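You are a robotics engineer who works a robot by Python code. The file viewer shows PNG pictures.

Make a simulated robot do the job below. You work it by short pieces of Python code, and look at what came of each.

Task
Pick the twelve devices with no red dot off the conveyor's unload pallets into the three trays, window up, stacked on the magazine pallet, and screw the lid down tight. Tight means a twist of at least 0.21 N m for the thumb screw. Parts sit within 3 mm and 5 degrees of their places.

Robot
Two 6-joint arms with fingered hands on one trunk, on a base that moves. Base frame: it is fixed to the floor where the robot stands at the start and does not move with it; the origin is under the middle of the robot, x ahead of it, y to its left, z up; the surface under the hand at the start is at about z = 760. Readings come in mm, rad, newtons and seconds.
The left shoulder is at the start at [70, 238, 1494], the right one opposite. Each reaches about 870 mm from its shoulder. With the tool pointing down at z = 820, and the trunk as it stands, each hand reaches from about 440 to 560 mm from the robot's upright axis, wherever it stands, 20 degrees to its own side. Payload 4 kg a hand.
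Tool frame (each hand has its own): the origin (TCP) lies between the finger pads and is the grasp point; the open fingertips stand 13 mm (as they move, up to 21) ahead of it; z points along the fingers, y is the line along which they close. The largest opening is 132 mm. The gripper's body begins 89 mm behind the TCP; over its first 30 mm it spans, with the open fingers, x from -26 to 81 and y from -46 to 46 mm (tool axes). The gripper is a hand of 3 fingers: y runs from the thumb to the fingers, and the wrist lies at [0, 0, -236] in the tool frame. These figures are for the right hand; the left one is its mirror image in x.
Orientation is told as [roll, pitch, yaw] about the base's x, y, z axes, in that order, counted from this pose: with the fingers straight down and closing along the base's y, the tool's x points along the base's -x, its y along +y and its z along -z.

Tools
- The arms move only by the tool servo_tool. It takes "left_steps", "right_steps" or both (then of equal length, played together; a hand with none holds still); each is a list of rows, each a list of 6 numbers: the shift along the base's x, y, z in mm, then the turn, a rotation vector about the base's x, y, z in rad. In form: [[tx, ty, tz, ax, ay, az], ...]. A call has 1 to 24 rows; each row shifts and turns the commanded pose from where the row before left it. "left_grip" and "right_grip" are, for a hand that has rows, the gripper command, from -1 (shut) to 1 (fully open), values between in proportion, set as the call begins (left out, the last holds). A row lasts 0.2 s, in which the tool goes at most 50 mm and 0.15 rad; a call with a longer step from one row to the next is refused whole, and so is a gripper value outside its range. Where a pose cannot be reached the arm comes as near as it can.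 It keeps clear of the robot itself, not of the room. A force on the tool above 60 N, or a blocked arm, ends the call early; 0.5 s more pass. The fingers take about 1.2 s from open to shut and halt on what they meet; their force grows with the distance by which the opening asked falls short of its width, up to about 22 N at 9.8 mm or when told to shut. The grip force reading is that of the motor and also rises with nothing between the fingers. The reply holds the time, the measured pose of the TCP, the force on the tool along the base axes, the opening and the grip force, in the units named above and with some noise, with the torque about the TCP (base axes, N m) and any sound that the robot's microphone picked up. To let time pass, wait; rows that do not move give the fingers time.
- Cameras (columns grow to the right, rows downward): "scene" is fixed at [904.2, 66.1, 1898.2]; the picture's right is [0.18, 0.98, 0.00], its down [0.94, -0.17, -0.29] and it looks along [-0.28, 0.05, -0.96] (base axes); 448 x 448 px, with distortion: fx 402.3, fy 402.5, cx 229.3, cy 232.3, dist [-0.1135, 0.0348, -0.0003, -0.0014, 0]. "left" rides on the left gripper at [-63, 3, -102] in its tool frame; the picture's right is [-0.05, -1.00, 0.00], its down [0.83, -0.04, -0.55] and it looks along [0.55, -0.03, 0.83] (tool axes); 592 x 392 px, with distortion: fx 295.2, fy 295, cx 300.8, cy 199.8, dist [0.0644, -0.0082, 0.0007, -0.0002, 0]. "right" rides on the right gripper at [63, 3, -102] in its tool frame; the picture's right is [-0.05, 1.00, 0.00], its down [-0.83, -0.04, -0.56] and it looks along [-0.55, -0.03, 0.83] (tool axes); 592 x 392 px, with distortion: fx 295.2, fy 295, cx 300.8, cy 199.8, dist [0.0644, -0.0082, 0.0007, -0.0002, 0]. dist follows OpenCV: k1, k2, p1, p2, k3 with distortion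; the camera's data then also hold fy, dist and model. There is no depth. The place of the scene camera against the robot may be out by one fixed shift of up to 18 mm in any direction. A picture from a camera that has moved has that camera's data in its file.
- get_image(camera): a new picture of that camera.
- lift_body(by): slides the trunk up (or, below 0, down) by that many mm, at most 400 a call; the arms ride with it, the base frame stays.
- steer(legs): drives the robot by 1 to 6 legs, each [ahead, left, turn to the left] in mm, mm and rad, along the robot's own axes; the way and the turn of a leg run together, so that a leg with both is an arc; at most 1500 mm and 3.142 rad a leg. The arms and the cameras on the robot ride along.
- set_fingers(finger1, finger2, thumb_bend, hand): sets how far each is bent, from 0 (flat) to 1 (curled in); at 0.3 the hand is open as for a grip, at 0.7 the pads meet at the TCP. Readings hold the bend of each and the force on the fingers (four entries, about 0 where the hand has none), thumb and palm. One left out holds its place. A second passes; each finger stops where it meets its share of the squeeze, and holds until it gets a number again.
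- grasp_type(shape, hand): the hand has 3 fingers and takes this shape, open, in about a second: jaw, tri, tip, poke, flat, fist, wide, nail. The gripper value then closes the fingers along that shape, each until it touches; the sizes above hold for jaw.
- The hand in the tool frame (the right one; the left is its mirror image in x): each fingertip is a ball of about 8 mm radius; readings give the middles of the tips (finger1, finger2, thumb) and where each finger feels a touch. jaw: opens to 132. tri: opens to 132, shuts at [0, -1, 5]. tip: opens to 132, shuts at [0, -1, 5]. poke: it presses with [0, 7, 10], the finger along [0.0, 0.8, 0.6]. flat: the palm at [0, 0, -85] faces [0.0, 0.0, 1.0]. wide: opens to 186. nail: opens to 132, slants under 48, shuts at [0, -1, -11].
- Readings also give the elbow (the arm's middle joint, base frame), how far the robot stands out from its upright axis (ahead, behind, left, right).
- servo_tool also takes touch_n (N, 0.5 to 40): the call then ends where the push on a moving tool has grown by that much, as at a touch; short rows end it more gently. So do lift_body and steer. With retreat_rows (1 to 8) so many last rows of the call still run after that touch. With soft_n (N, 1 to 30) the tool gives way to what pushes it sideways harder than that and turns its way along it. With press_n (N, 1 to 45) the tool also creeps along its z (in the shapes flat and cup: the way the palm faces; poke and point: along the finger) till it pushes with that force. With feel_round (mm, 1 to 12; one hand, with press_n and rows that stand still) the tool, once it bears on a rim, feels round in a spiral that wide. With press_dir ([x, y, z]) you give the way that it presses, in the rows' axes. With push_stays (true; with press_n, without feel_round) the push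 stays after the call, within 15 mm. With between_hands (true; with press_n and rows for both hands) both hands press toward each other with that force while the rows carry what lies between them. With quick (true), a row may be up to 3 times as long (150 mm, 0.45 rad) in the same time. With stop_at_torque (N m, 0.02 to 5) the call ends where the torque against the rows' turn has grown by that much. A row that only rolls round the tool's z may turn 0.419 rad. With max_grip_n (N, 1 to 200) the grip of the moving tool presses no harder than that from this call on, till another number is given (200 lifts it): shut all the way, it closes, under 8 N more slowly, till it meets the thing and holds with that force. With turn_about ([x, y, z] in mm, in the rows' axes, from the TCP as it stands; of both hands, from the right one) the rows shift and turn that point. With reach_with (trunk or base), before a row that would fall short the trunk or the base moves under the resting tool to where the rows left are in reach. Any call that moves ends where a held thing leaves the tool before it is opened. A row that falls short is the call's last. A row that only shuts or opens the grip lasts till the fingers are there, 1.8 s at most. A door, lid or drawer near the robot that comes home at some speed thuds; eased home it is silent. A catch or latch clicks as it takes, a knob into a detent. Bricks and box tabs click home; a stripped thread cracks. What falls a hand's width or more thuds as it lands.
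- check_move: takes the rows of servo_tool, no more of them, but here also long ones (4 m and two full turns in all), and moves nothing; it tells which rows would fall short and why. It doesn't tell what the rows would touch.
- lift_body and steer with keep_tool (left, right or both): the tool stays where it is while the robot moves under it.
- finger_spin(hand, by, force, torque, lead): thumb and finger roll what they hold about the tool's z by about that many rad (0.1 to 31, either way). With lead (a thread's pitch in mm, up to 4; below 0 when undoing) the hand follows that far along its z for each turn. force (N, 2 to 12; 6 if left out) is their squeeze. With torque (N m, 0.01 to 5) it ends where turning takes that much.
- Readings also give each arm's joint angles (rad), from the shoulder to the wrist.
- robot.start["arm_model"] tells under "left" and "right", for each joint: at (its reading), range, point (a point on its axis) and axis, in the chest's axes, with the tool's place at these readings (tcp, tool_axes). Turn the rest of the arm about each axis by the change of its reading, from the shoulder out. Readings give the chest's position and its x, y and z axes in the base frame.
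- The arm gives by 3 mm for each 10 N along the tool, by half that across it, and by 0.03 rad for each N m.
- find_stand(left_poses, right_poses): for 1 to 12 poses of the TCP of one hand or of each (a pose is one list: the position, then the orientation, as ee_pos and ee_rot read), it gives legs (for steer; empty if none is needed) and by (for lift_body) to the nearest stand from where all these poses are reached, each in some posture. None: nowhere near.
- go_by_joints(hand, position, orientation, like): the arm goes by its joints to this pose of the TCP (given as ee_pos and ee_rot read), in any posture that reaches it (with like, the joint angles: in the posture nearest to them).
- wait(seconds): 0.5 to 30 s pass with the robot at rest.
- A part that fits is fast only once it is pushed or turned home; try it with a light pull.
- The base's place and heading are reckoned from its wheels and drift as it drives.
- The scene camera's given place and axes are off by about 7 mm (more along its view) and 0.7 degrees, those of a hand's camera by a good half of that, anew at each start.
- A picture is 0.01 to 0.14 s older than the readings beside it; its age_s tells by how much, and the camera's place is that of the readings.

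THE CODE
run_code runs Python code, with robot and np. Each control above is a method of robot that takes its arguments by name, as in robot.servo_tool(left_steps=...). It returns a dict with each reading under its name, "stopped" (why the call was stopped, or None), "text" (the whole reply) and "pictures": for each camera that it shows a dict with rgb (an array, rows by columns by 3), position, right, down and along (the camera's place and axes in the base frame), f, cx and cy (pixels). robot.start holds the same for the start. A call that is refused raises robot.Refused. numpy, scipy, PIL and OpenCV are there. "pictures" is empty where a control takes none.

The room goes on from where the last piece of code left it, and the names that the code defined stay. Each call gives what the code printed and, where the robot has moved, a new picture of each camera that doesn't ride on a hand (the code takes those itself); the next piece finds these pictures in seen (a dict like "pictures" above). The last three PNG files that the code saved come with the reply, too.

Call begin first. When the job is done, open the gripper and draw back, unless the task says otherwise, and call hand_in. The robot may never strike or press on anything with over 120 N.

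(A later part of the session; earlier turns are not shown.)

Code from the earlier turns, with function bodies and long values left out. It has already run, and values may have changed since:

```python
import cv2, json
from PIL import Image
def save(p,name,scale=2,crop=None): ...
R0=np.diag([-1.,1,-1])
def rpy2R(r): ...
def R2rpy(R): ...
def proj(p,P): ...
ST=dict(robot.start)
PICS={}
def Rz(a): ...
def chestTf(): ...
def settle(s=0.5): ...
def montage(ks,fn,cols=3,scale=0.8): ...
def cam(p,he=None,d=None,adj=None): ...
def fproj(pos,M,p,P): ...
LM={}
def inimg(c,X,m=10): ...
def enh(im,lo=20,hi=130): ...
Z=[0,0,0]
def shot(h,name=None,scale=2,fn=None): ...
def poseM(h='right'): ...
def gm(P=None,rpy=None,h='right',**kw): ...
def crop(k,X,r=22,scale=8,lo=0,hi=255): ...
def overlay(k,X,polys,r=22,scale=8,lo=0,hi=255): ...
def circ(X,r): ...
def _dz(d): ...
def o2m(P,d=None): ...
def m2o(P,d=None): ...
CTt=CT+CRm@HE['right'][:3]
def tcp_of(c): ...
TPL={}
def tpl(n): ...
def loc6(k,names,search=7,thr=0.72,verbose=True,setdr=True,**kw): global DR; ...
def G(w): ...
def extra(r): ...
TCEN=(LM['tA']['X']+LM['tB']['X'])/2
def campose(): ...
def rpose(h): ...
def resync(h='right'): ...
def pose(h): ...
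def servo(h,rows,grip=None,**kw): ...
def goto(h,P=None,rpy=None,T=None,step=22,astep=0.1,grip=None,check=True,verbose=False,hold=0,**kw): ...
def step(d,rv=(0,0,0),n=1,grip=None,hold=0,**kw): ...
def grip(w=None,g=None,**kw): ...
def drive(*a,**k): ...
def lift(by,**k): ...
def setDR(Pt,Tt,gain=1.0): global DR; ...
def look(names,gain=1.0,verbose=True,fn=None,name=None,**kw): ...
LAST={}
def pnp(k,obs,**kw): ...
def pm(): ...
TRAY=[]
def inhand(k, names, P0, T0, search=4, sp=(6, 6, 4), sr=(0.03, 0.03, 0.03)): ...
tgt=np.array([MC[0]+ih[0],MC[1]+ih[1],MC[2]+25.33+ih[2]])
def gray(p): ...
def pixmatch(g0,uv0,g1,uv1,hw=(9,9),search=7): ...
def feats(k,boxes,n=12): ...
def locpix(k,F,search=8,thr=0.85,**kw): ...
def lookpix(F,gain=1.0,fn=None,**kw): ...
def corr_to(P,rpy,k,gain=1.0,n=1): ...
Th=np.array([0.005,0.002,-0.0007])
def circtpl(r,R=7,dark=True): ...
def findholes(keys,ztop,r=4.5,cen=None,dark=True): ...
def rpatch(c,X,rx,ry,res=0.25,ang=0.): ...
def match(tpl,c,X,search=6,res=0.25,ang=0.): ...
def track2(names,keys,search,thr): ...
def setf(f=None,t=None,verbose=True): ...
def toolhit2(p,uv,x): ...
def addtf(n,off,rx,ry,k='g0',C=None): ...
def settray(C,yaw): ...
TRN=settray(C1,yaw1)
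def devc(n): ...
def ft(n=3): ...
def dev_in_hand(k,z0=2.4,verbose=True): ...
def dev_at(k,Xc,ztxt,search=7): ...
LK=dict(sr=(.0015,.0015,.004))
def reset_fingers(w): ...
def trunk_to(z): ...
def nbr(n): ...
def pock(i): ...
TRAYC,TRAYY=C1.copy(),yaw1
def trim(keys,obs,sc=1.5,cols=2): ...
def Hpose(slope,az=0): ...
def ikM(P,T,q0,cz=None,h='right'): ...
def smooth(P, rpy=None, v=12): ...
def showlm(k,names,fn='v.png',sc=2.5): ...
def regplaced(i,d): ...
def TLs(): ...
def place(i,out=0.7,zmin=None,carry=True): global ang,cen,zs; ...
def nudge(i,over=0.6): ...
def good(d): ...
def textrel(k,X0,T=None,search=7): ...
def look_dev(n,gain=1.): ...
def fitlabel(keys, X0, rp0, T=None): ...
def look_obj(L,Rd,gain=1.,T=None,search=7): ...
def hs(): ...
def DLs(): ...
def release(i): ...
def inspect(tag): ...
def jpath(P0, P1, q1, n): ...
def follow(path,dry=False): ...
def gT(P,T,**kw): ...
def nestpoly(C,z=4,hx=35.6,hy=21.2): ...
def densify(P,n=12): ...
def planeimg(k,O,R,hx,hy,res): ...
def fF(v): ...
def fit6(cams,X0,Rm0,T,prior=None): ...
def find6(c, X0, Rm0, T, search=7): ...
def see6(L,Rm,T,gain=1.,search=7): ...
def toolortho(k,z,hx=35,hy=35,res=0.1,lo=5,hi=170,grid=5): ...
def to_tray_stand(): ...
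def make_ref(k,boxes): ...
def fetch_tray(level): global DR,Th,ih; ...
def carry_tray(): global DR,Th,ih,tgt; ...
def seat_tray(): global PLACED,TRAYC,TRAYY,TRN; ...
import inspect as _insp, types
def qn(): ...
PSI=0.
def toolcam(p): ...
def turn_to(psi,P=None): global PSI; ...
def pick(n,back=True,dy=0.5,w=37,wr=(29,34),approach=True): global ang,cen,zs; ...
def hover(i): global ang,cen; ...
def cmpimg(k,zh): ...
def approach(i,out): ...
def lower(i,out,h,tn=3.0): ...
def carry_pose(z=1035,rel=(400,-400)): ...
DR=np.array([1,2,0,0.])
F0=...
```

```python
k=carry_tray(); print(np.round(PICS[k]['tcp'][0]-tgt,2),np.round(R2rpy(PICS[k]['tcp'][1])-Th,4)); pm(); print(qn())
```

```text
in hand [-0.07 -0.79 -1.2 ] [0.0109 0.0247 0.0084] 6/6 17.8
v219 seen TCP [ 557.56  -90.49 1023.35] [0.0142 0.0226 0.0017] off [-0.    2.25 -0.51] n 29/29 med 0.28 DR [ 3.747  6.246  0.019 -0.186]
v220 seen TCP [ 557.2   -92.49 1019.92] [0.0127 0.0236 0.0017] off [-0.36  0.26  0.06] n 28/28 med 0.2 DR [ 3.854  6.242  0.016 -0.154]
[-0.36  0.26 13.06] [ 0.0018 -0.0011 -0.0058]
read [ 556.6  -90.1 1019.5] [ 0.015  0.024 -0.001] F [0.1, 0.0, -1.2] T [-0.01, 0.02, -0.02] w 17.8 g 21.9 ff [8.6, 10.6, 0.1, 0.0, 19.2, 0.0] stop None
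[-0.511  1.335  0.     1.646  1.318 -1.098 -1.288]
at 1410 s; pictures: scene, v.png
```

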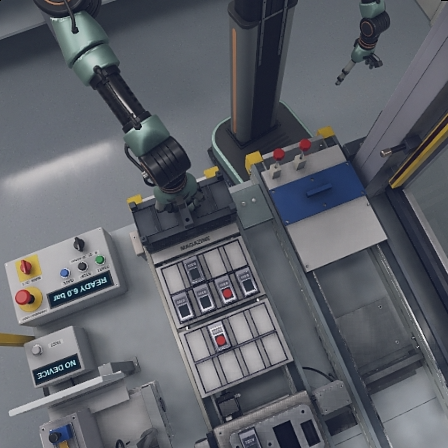

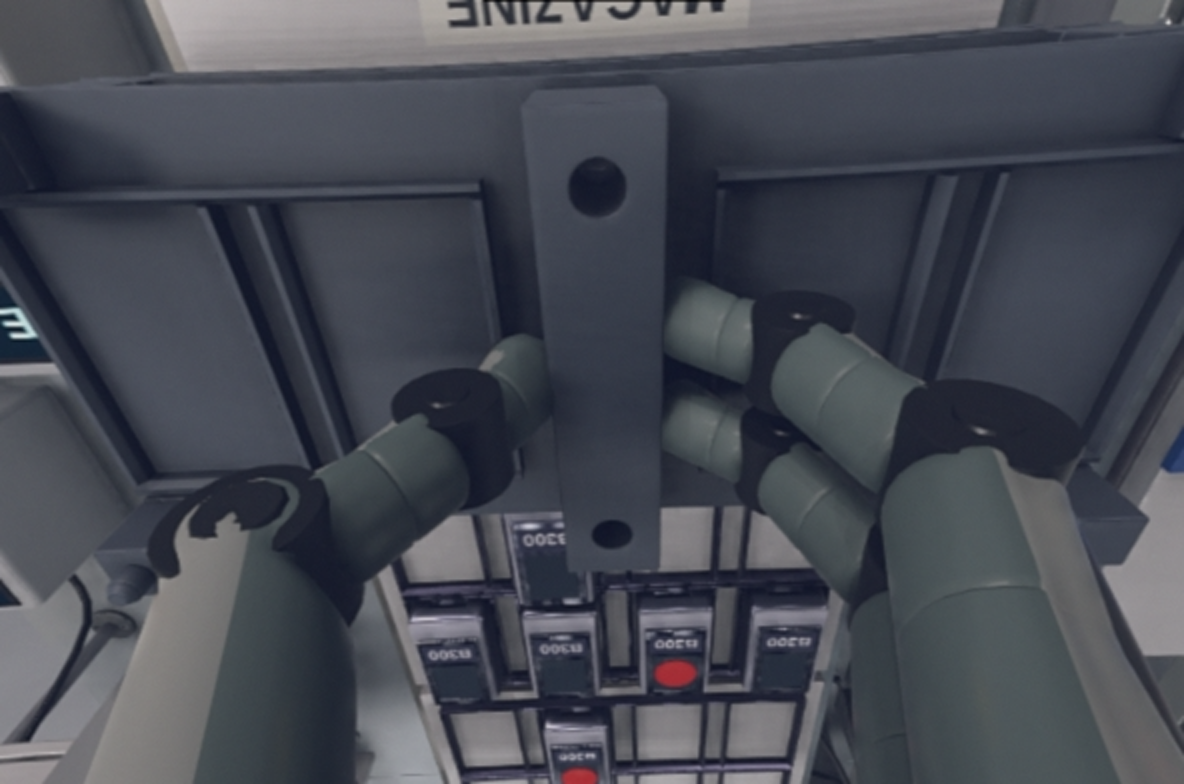

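```python
ZMAX=1033
keys=seat_tray(); print(TRAYC,TRAYY)
```

```text
v221 seen TCP [ 557.84  -93.12 1016.92] [0.0149 0.0248 0.0092] off [ 0.28 -0.37  0.06] n 29/29 med 0.21 DR [ 3.899  6.125  0.017 -0.129]
read [ 556.3  -91.9 1007. ] [0.014 0.026 0.009] F [0.9, 1.1, 3.1] T [-0.02, 0.03, -0.02] w 17.8 g 22.3 ff [9.0, 11.2, 0.1, 0.0, 19.8, 0.0] stop None
v222 seen TCP [ 557.92  -93.42 1007.2 ] [0.0146 0.0256 0.0107] off [ 0.36 -0.67  2.84] n 19/20 med 0.33 DR [ 3.899  6.125  0.017 -0.129]
above seat [ 0.36 -0.67  0.34] [0.92, 0.29, 1.84]
 hole [ 519.52  -93.81 1007.63] on plane [ 519.47  -93.73 1008.06] 2
 hole [ 594.56  -93.62 1009.06] on plane [ 595.26  -93.7  1008.06] 3
 centre [ 557.37  -93.71 1008.06] yaw 0.0004 span 75.79
[ 557.36506198  -93.71256233 1008.06      ] 0.0004178368525724755
at 1423 s; pictures: scene, v.png
```

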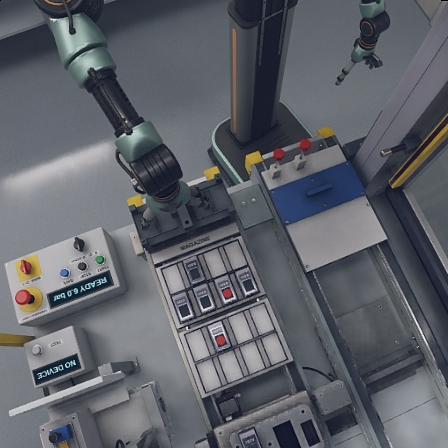

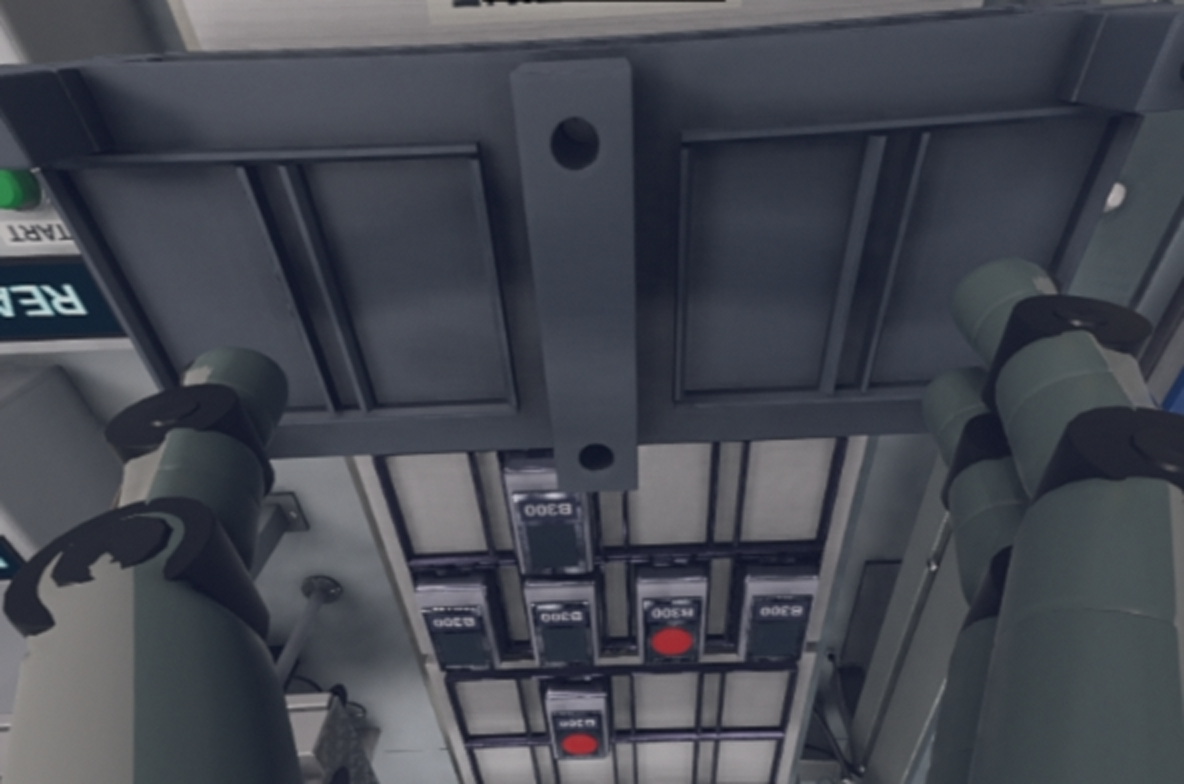

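```python
grip(42); gm([585,-20,1036],Z,step=10); carry_pose(1038,(400,-430))
drive(-60,385,0.2); drive(-60,192,0.2); DR=np.array([1,4,0.005,0.]); pm()
gm([425,-92,1030],Z); grip(g=1); gm([428,-92,985],[0,-0.35,0],step=12); settle(1)
shot('right','side3',fn='v.png',scale=2.5); pm()
```

```text
base C [-5.34240e+01  3.85478e+02  1.98000e-01] front 214 stopped None
base C [-5.69970e+01  1.89967e+02  1.86000e-01] front 209 stopped None
read [ 416.  -156.1 1037. ] [ 0.008  0.014 -0.554] F [0.3, 0.5, -0.3] T [0.05, 0.01, 0.0] w 41.4 g 0.1 ff [0.0, 0.1, 0.1, 0.0, 0.0, 0.0] stop None
read [426.7 -88.8 986.2] [-0.    -0.352 -0.001] F [-0.1, -0.1, -0.5] T [-0.01, 0.03, 0.02] w 131.5 g 0.1 ff [0.0, 0.0, 0.0, 0.0, 0.0, 0.1] stop None
at 1440 s; pictures: scene, v.png
```

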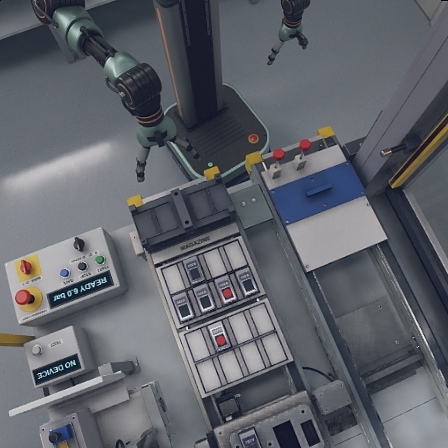

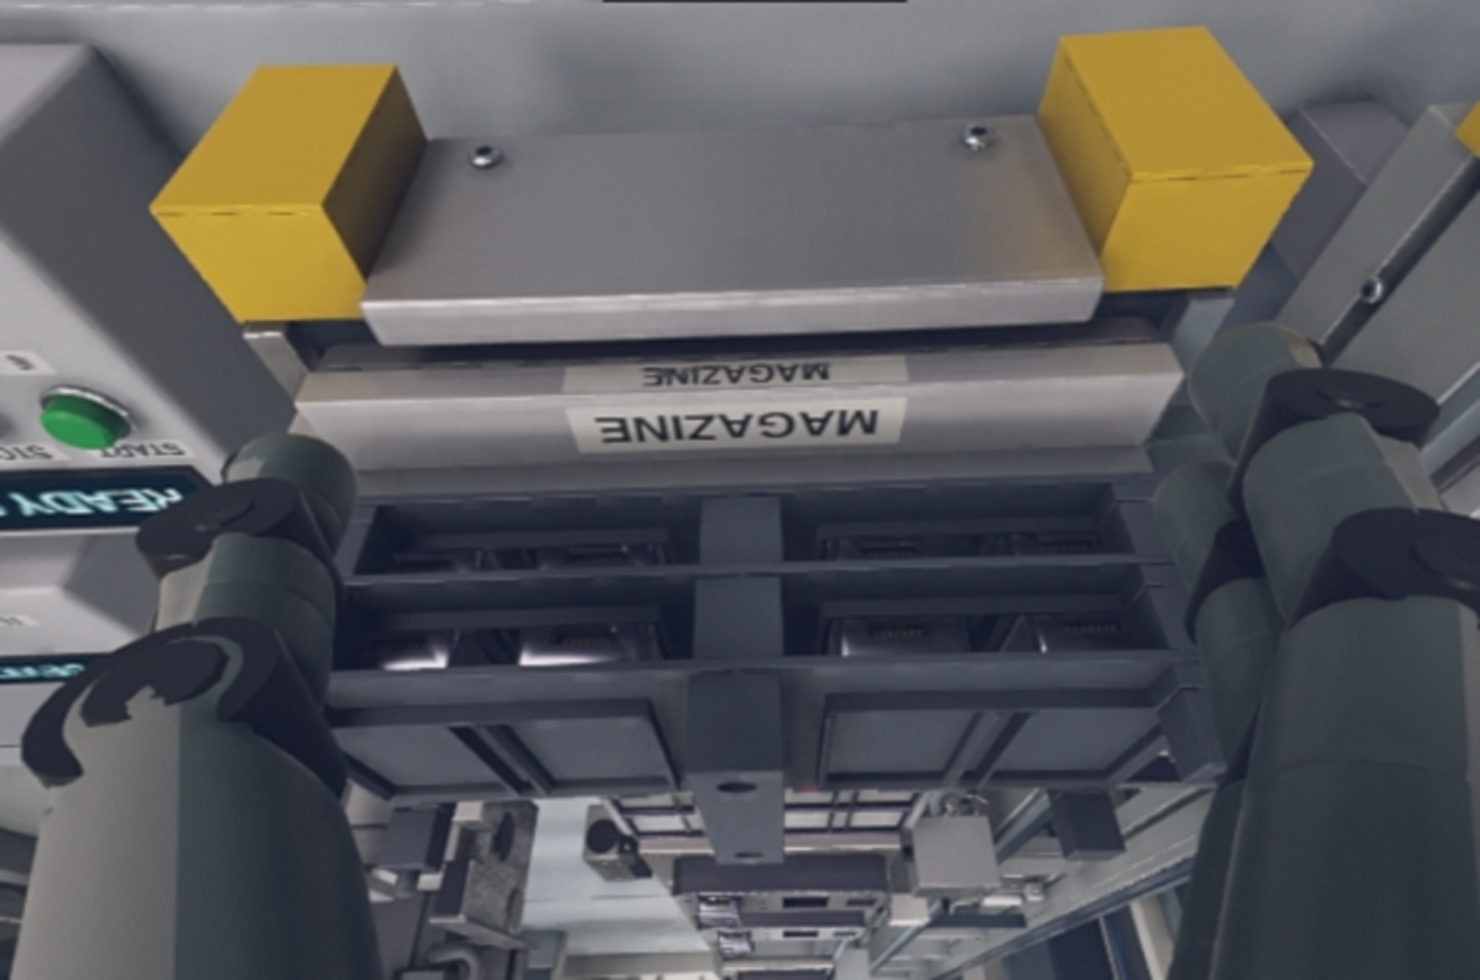

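```python
def frontimg(k,x0,y0,y1,z0,z1,res=0.15,lo=15,hi=130):
    c=cam(k); ys=np.arange(y0,y1,res); zs_=np.arange(z1,z0,-res); Yy,Zz=np.meshgrid(ys[::-1],zs_)
    W=np.c_[np.full(Yy.size,x0),Yy.ravel(),Zz.ravel()]
    uv=fproj(c['position'],np.stack([c['right'],c['down'],c['along']],1),c,W).astype('f4')
    im=enh(cv2.remap(PICS[k]['rgb'],uv[:,0].reshape(Yy.shape),uv[:,1].reshape(Yy.shape),cv2.INTER_CUBIC),lo,hi).copy()
    for y in np.arange(np.ceil(y0/10)*10,y1,10):
        u=int((ys[-1]-y)/res); cv2.line(im,(u,0),(u,12),(255,255,0)); cv2.putText(im,'%d'%y,(u+2,24),0,.4,(255,255,0))
    for z in np.arange(np.ceil(z0/10)*10,z1,10):
        v=int((z1-z)/res); cv2.line(im,(0,v),(12,v),(255,255,0)); cv2.putText(im,'%d'%z,(14,v+4),0,.4,(255,255,0))
    return im
print(loc6('side3',['nM','nG','nE'],search=10,setdr=False,verbose=2,sp=(10,10,1.5),**LK)[0])
Image.fromarray(np.vstack([frontimg('side3',506.6,-215,30,920,1025)])).save('o.png')
Image.fromarray(frontimg('side3',506.6,-125,-60,925,1015,0.08)).save('o2.png')
```

```text
side3 TCP [433.64 -85.94 987.13] [ 0.0006 -0.3531  0.0031] DR [1.    4.    0.005 0.   ] n 3 / 3 med 0.31 ['nM', 'nG', 'nE']
[433.64298894 -85.9421366  987.13367585]
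at 1440 s; pictures: o.png, o2.png
```

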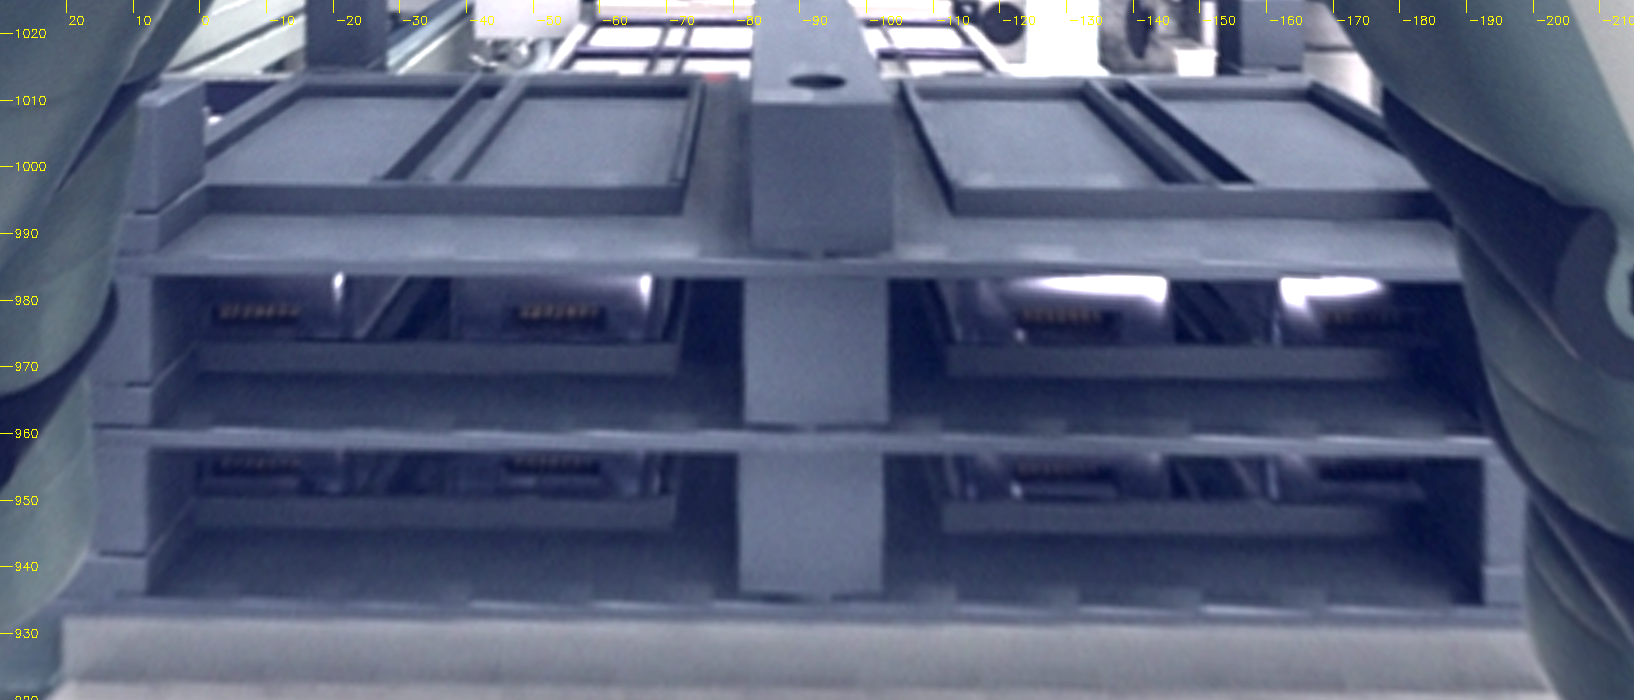

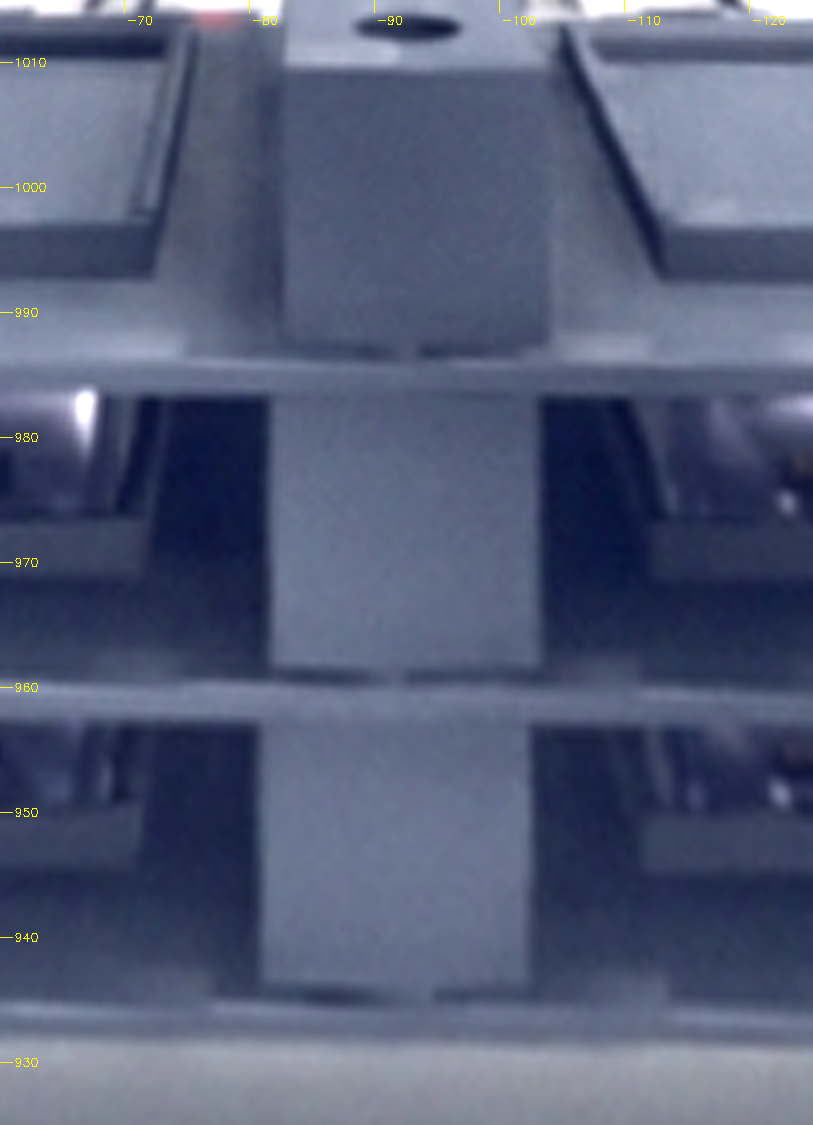

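```python
gm([425,-92,1040],Z,step=12); grip(42); carry_pose(1042,(400,-400))
drive(-60,100,0.2); drive(-60,100,0.4); drive(90,100,0.4); DR=np.array([2,4,0.008,0.5]); pm()
gm([570,-92,1045],Z); grip(g=1); k=look(TRN+DLs(),search=12,**LK); print(LAST)
def down_hole(x,y,name,zc=1110,pitch=0.25):
    T=rpy2R([0,pitch,0]); P=np.array([x,y,zc])-T@CTt; gm(P,[0,pitch,0],step=12); return P
print(CTt,[ (np.round(np.array([x,-92,1125])-rpy2R([0,0.25,0])@CTt,1),ikM(np.array([x,-92,1125])-rpy2R([0,0.25,0])@CTt,rpy2R([0,0.25,0]),qn())[:2]) for x in (519.8,595.5)])
```

```text
base C [-63.057 102.72    0.204] front 206 stopped None
base C [-59.098  95.838   0.398] front 231 stopped None
base C [ 89.903 105.075   0.396] front 380 stopped None
read [ 621.7 -103.8 1041.9] [-0.005  0.005 -0.339] F [0.1, 0.0, -0.4] T [0.03, 0.03, 0.0] w 41.2 g 0.1 ff [0.1, 0.0, 0.1, 0.1, 0.0, 0.0] stop None
v226 seen TCP [ 572.63  -89.44 1044.56] [ 0.0034 -0.0052  0.0027] off [ 2.63  2.56 -0.44] n 16/18 med 0.36 DR [4.37  6.643 0.011 0.056]
{'n': '16/18', 'med': 0.36, 'names': ['t_a1', 't_a2', 't_a3', 't_a4', 't_b1', 't_b2', 't_b3', 't_b4', 't_hA', 't_hB', 'D01', 'D10', 'D11', 'D12', 'D13', 'D21']}
[ 61.77128227   3.83052291 -97.01999128] [(array([ 555.6,  -95.8, 1015.7]), (array([-0.05,  0.58,  0.  ,  1.8 ,  0.72, -1.93, -1.  ]), np.float64(0.0))), (array([ 631.3,  -95.8, 1015.7]), (array([ 0.2 ,  0.51,  0.  ,  1.5 ,  0.6 , -1.94, -1.17]), np.float64(0.0)))]
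at 1454 s; pictures: scene
```

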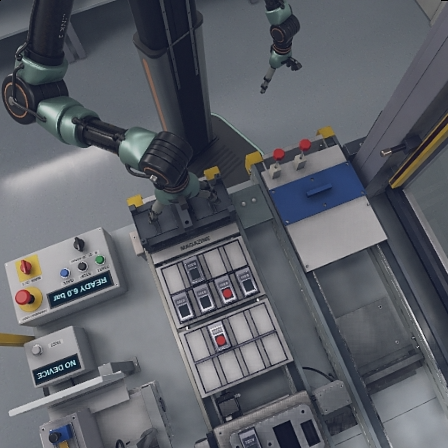

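```python
def down_hole(x,y,name,zc=1137,pitch=0.12,names=None):
    T=rpy2R([0,pitch,0]); P=np.array([x,y,zc])-T@CTt; gm(P,[0,pitch,0],step=12); look(names or TRN+DLs(),verbose=False,**LK)
    gm(P,[0,pitch,0],step=12); k=look(names or TRN+DLs(),name=name,gain=.5,**LK); print(' camera at',np.round(cam(k)['position'],1),LAST['n'])
    acc=[PICS[k]['rgb'].astype('f4')]+[shot('right')['rgb'].astype('f4') for i in range(5)]
    PICS[k]['avg']=np.mean(acc,0); return k
def holeimg(k,X,r=22,lo=0,hi=80):
    u,v=proj(cam(k),X); im=cv2.getRectSubPix(PICS[k].get('avg',PICS[k]['rgb']).astype('f4'),(2*r,2*r),(float(u),float(v)))
    return cv2.resize(np.clip((im-lo)/(hi-lo)*255,0,255).astype('u1'),(700,700),interpolation=cv2.INTER_CUBIC)
down_hole(519.8,-92.6,'dA'); down_hole(595.4,-92.6,'dB')
Image.fromarray(np.hstack([holeimg('dA',[519.8,-93,1008]),holeimg('dB',[595.4,-93,1008])])).save('o.png'); montage(['dA','dB'],'m.png',cols=2,scale=1.4)
```

```text
dA seen TCP [ 569.94  -95.82 1032.94] [-0.0035  0.1119  0.0034] off [ 0.42  0.61 -0.35] n 16/16 med 0.4 DR [3.925 6.782 0.016 0.51 ]
 camera at [ 519.4  -91.8 1136.2] 16/16
dB seen TCP [ 644.8   -97.16 1033.49] [-0.0003  0.1143 -0.0073] off [-0.31 -0.73  0.2 ] n 11/13 med 0.32 DR [3.471 7.929 0.014 0.97 ]
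 camera at [ 594.5  -92.9 1136.9] 11/13
at 1459 s; pictures: scene, o.png, m.png
```

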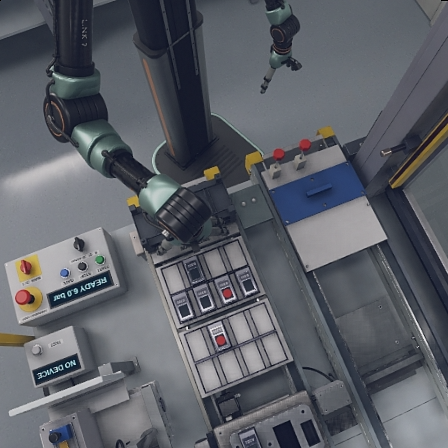

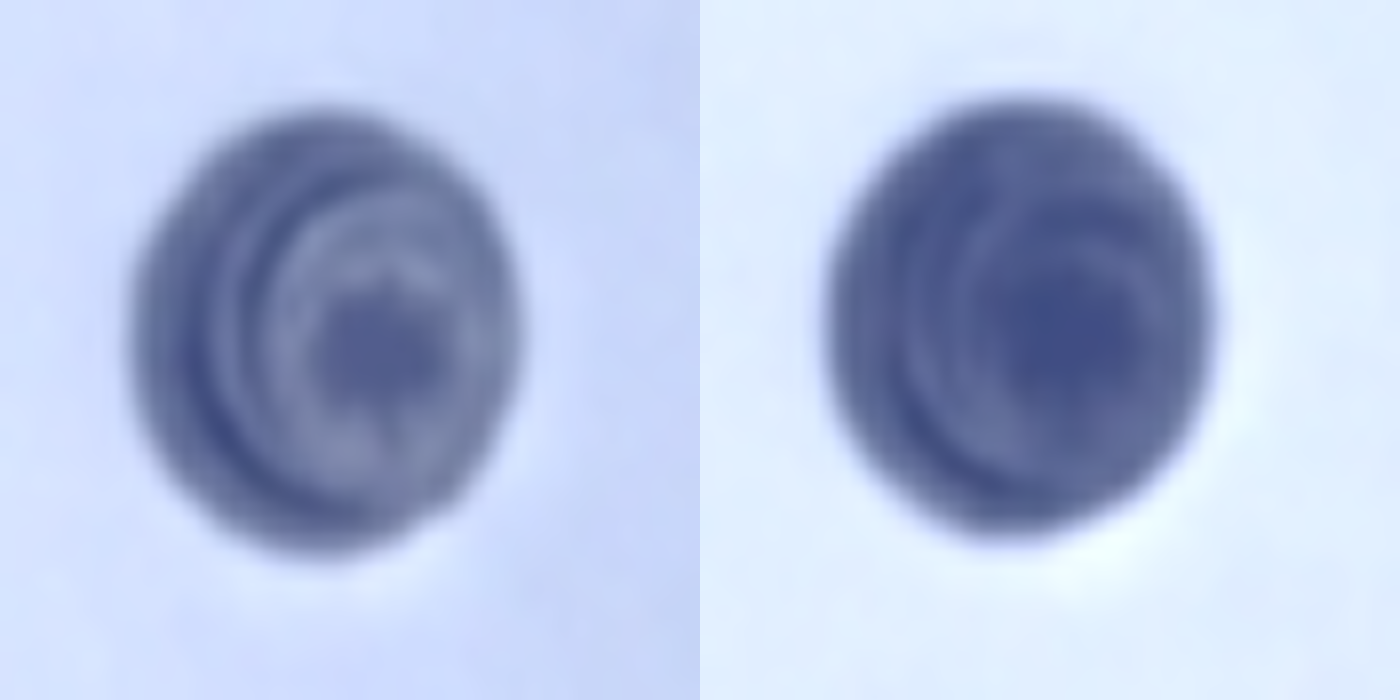

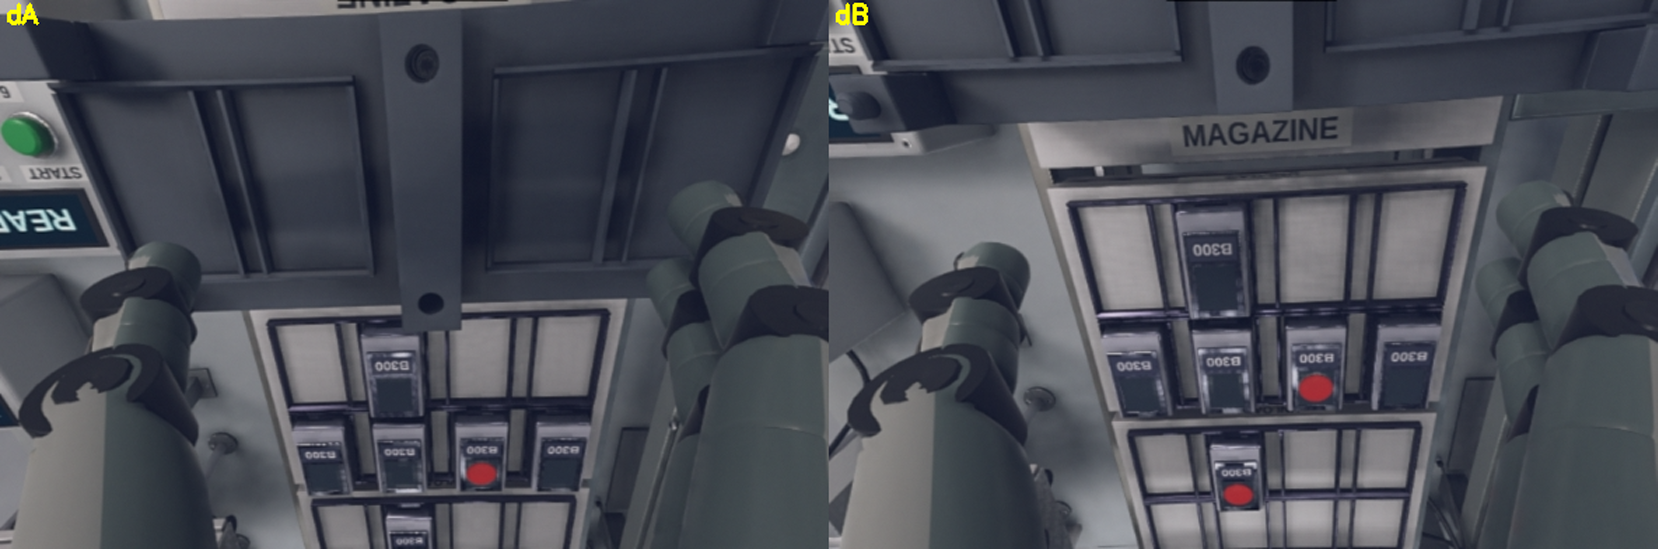

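```python
def tray_off(k):
    # tray 3 position against the static scene, from one picture
    Pw,Tw=locpix(k,F0); Pr,Tr=inhand(k,TRAY,TCEN+(Pw-TRAYC),Tw); 
    Rr=Tw@Tr.T; C=Pw-Rr@(Pr-TCEN); return C,R2rpy(Rr@R0),Pw
gm([570,-92,1040],Z); grip(44); gm([557.5,-94,1020],Z,step=8); look(TRN+DLs(),verbose=False,**LK)
gm([557.5,-94,1007.5],Z,step=4,touch_n=3); k=look(TRN+DLs(),gain=.5,**LK)
for j in range(2):
    settle(); shot('right','e7'); C0,rp,Pw=tray_off('e7'); print(np.round(C0,2),np.round(rp,4),np.round(Pw,2),LAST['n'])
```

```text
v232 seen TCP [ 557.92  -93.55 1007.42] [ 0.0044 -0.0065  0.0012] off [ 0.42  0.45 -0.08] n 11/14 med 0.31 DR [2.02  8.626 0.017 0.759]
[ 557.94  -95.24 1008.65] [ 0.0006  0.0004 -0.0006] [ 558.61  -94.82 1007.97] 6/6
[ 557.94  -95.26 1008.66] [ 0.0009  0.0004 -0.0007] [ 558.65  -94.83 1008.02] 6/6
at 1467 s; pictures: scene
```

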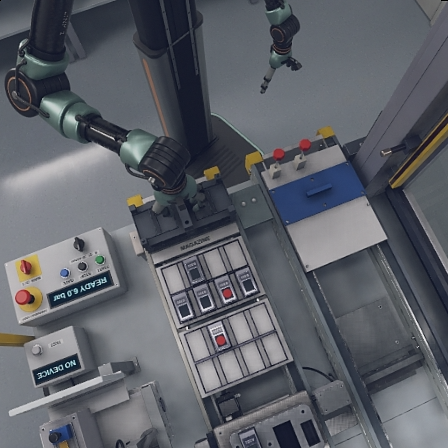

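```python
grip(26); grip(g=-1); settle(1); pm()
shot('right','e7'); C1,rp,Pw=tray_off('e7'); print(np.round(C1-C0,2),np.round(rp,4),np.round(Pw,2),LAST['n'],ST['right_mean force'])
```

```text
read [ 555.7  -91.5 1007.6] [ 0.003 -0.004  0.002] F [-0.3, 1.2, -0.1] T [0.03, -0.01, -0.03] w 18.2 g 22.3 ff [10.1, 10.1, 0.1, 0.1, 20.1, 0.0] stop None
[0.02 1.39 0.27] [-0.0025 -0.001   0.0015] [ 558.67  -94.63 1007.48] 6/6 [-0.08, 0.13, -0.01]
at 1471 s; pictures: scene
```

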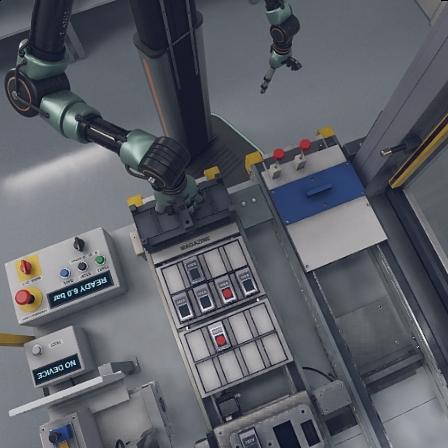

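```python
grip(24); settle(); grip(44); settle(1)
shot('right','e7'); C1,rp,Pw=tray_off('e7'); print(np.round(C1-C0,2),np.round(rp,4),np.round(Pw,2))
step([0,0,28],n=4); grip(g=1)
TRAYC=np.array([557.5,-93.6+(C1-C0)[1],1008.06]); TRAYY=0.0; TRN=settray(TRAYC,TRAYY)
down_hole(519.8,-92.2,'dA'); down_hole(595.4,-92.2,'dB')
Image.fromarray(np.hstack([holeimg('dA',[519.8,-92.2,1008]),holeimg('dB',[595.4,-92.2,1008])])).save('o.png'); findholes(['dA'],1008.06,cen=TRAYC)
```

```text
[0.14 0.98 0.07] [0.0007 0.001  0.0025] [ 558.64  -94.85 1008.1 ]
dA seen TCP [ 569.15  -96.19 1032.84] [-0.0007  0.1122 -0.001 ] off [-0.36 -0.16 -0.44] n 15/15 med 0.28 DR [3.605 7.63  0.015 0.989]
 camera at [ 518.6  -92.2 1136.2] 15/15
dB seen TCP [ 646.36  -96.53 1033.46] [ 0.001   0.1157 -0.0024] off [ 1.25 -0.5   0.18] n 10/13 med 0.25 DR [ 2.909  7.937  0.011 -0.7  ]
 camera at [ 596.2  -92.7 1137. ] 10/13
 hole [ 519.69  -92.61 1008.06] on plane [ 519.69  -92.61 1008.06] 1
 hole [ 595.31  -92.65 1008.06] on plane [ 595.31  -92.65 1008.06] 1
 centre [ 557.5   -92.63 1008.06] yaw -0.0004 span 75.62
at 1482 s; pictures: scene, o.png
```

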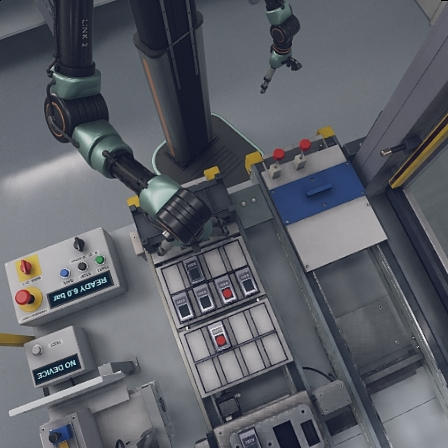

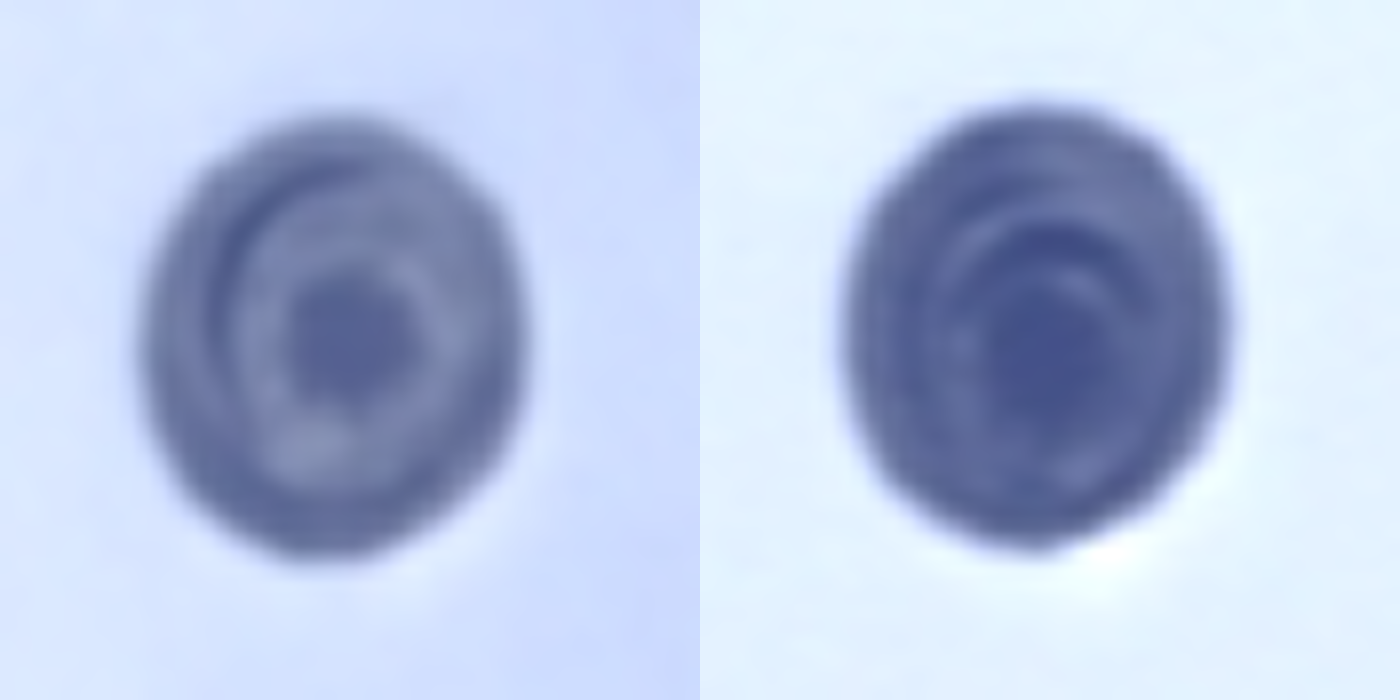

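```python
gm([665,-105,1040],Z); PLACED={}
pick('D01'); k=hover(0); approach(0,0.0); k,off,h=lower(0,0.0,7); save(PICS[k],'v.png')
```

```text
D01 nbrs (False, False) yaw 0.006 ncc 0.98 w 37.6
  down at [-0.86 -0.64  0.48] F [0.08, -0.08, 2.34] ff [0.3, 0.0, 0.0, 0.1, 2.7, 0.0]
  grip w 33.2 ff [5.3, 5.2, 0.1, 0.1, 11.0, 0.0] [[12.1, 18.8, 7.2], [-11.3, 19.1, 6.1], [-0.1, -18.5, 5.6]] F [0.26, 0.35, 2.83]
  in hand: centre [0.93 1.33 3.18] yaw 0.0125 z by scale 3.3 ncc 0.974
  >> right hand out of reach, approached as far as the arm can: row 11 (row 11: the arm can't take that pose from this posture; short by 8.0 mm and 0.0 rad)
v241 seen TCP [ 562.56 -185.   1034.55] [-0.0022  0.0025  0.0095] off [ 5.06  1.82 -4.51] n 5/6 med 0.13 DR [ 6.489 10.153  0.021 -2.577]
{'n': '5/6', 'med': 0.13, 'names': ['t_a1', 't_hA', 'D10', 'D11', 'D21']}
  in hand: centre [0.92 1.01 3.28] yaw 0.0072 z by scale 3.2 ncc 0.974
  at +13 [ 1.04 -0.76 13.28] 4/4
  pocket 0 device off [-0.17  0.03] above seat 7.3 F [-0.07, 0.1, -0.61] ff [9.3, 10.3, 0.1, 0.0, 19.5, 0.1] 4/4
at 1515 s; pictures: scene, v.png
```

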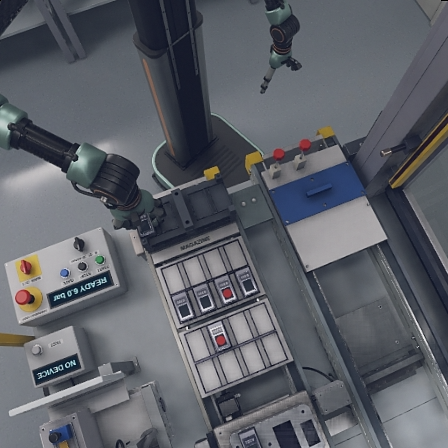

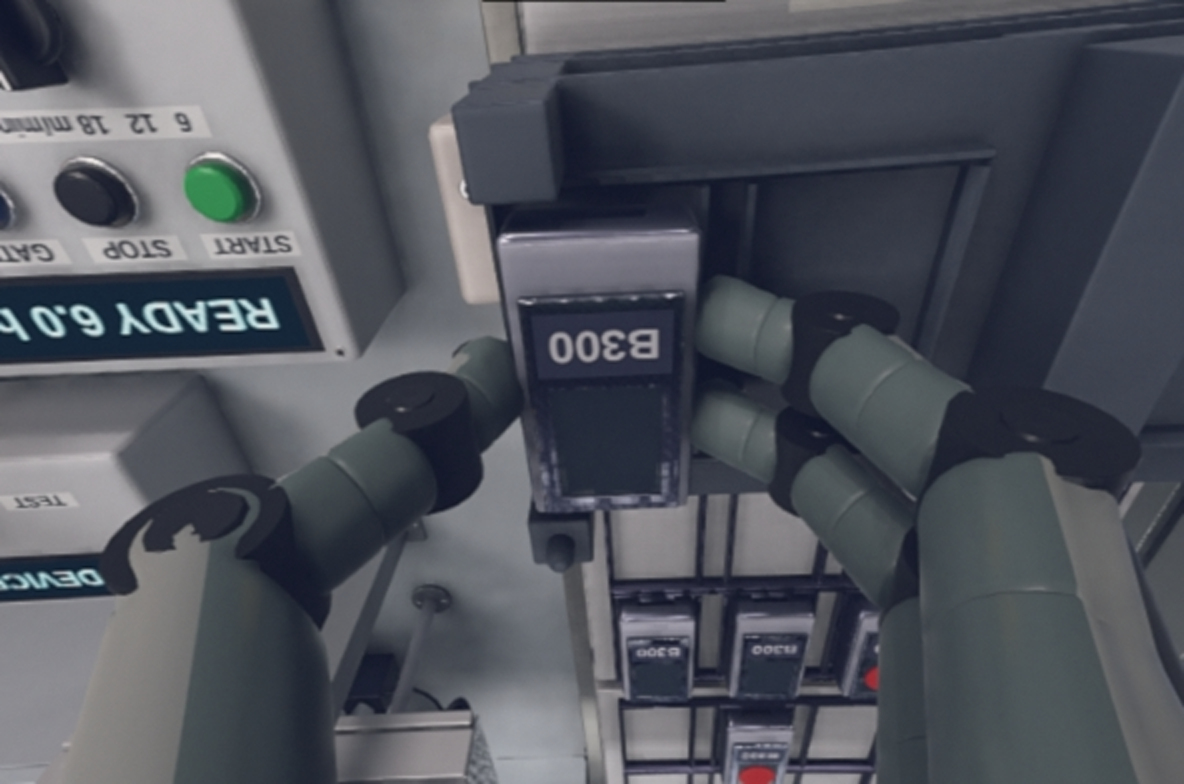

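```python
def release(i,w=39,up=26):
    PC=pock(i); top=TRAYC[2]
    grip(w-6.5); settle(); grip(w); settle(); print('  opened',hs()[:2],ST['right_mean force'])
    step([0,0,8],n=4); gm([poseM()[0][0],poseM()[0][1],top+up],step=8); k=look(TLs(),gain=.5,verbose=False,fn='v0.png',**LK)
    d=dev_at(k,PC,top-1.6,9); print('  placed',d,LAST['n']); return d
k,off,h=lower(0,0.0,0.5)
if h<3: d=release(0,up=24); print(good(d))
```

```text
pocket 0 device off [-0.19  0.23] above seat 3.2 F [-0.69, -0.25, -0.21] ff [9.4, 10.7, 0.0, 0.0, 20.3, 0.1] 3/3
at 1517 s; pictures: scene
```

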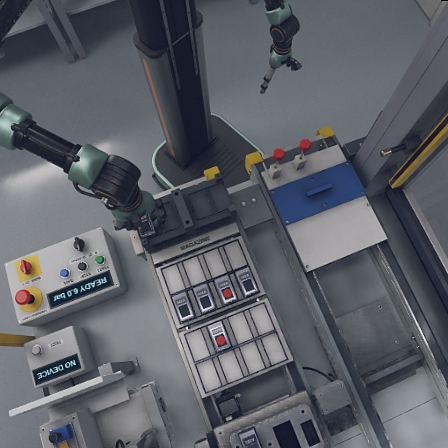

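```python
step([0,0,-3],n=3,touch_n=2.5); settle(); pm()
d=release(0,up=24); print(good(d))
```

```text
>> stopped in row 3 (right hand): the force on the tool changed by as much as was asked; the commanded pose now lies on the row's line, as far along as the tool got
read [ 558.1 -185.8 1004.3] [-0.003  0.002 -0.004] F [0.5, 0.9, 1.3] T [-0.01, 0.03, 0.02] w 32.3 g 22.0 ff [10.3, 10.9, 0.0, 0.1, 20.9, 0.0] stop None
  opened (38.8, [0.0, 0.3, 0.3]) [0.07, -0.13, -0.02]
  placed {'off': [0.01, 0.27], 'yaw': 0.005, 'dz': -0.1, 'ncc': 0.98} 6/6
True
at 1524 s; pictures: scene, v0.png
```

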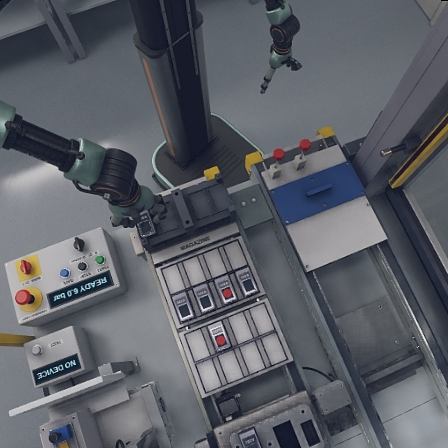

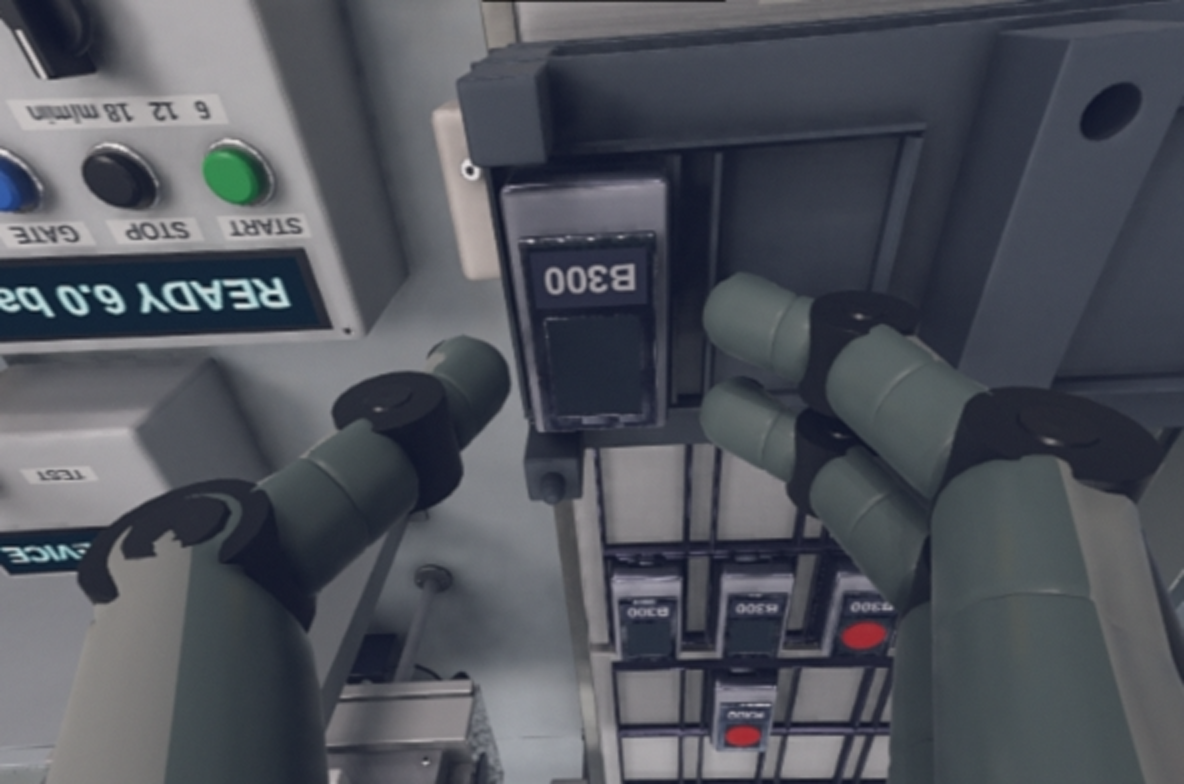

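```python
regplaced(0,d); gm([562,-140,1036],Z,step=10); k=look(TLs(),**LK)
grip(70); turn_to(-np.pi/2); E=[0,0,PSI]; gm([557.5,-136,1034],E)
for nm,dx in (('cA',-37.8),('cB',37.8)):
    LM[nm]=dict(X=TRAYC+Rz(TRAYY)@[dx,0,0],obs={}); TPL[nm]=circtpl(4.5)
k=look(TLs()+['cA','cB'],search=6,fn='v.png',name='s1',**LK); print(LAST, qn())
for n in ['cA','cB','P0']+TRN:
    c=cam(k)
    if inimg(c,LM[n]['X']):
        X,s=match(tpl(n),c,LM[n]['X'],4); print(n,None if X is None else np.round(X-LM[n]['X'],2),round(float(s),2))
```

```text
v247 seen TCP [ 561.55 -142.24 1034.78] [ 0.0041 -0.0048 -0.0007] off [-0.45 -2.24 -1.22] n 9/11 med 0.43 DR [ 6.28   7.414  0.018 -1.79 ]
s1 seen TCP [ 555.36 -134.38 1034.92] [-0.0038 -0.0043 -1.5686] off [-2.14  1.62  0.92] n 8/8 med 0.46 DR [ 3.82   9.138  0.02  -0.873]
{'n': '8/8', 'med': 0.46, 'names': ['t_a1', 't_a2', 't_b2', 't_hA', 't_hB', 'P0', 'cA', 'cB']} [-1.033  2.145  0.     2.065  1.213 -0.482  1.456]
cA [-0.2  -0.01  0.  ] 0.95
cB [ 0.11 -0.02  0.  ] 0.99
P0 [0.05 0.44 0.  ] 0.96
t_a1 [-0.28  0.19  0.  ] 0.89
t_a2 [ 0.06 -0.2   0.  ] 0.92
t_b1 [1.32 0.12 0.  ] 0.62
t_b2 [0.2  0.05 0.  ] 0.77
t_hA [ 0.   -0.01  0.  ] 0.95
t_hB [-0.09 -0.02  0.  ] 0.99
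t_pA [2.26 1.25 0.  ] 0.43
at 1532 s; pictures: scene, v.png
```

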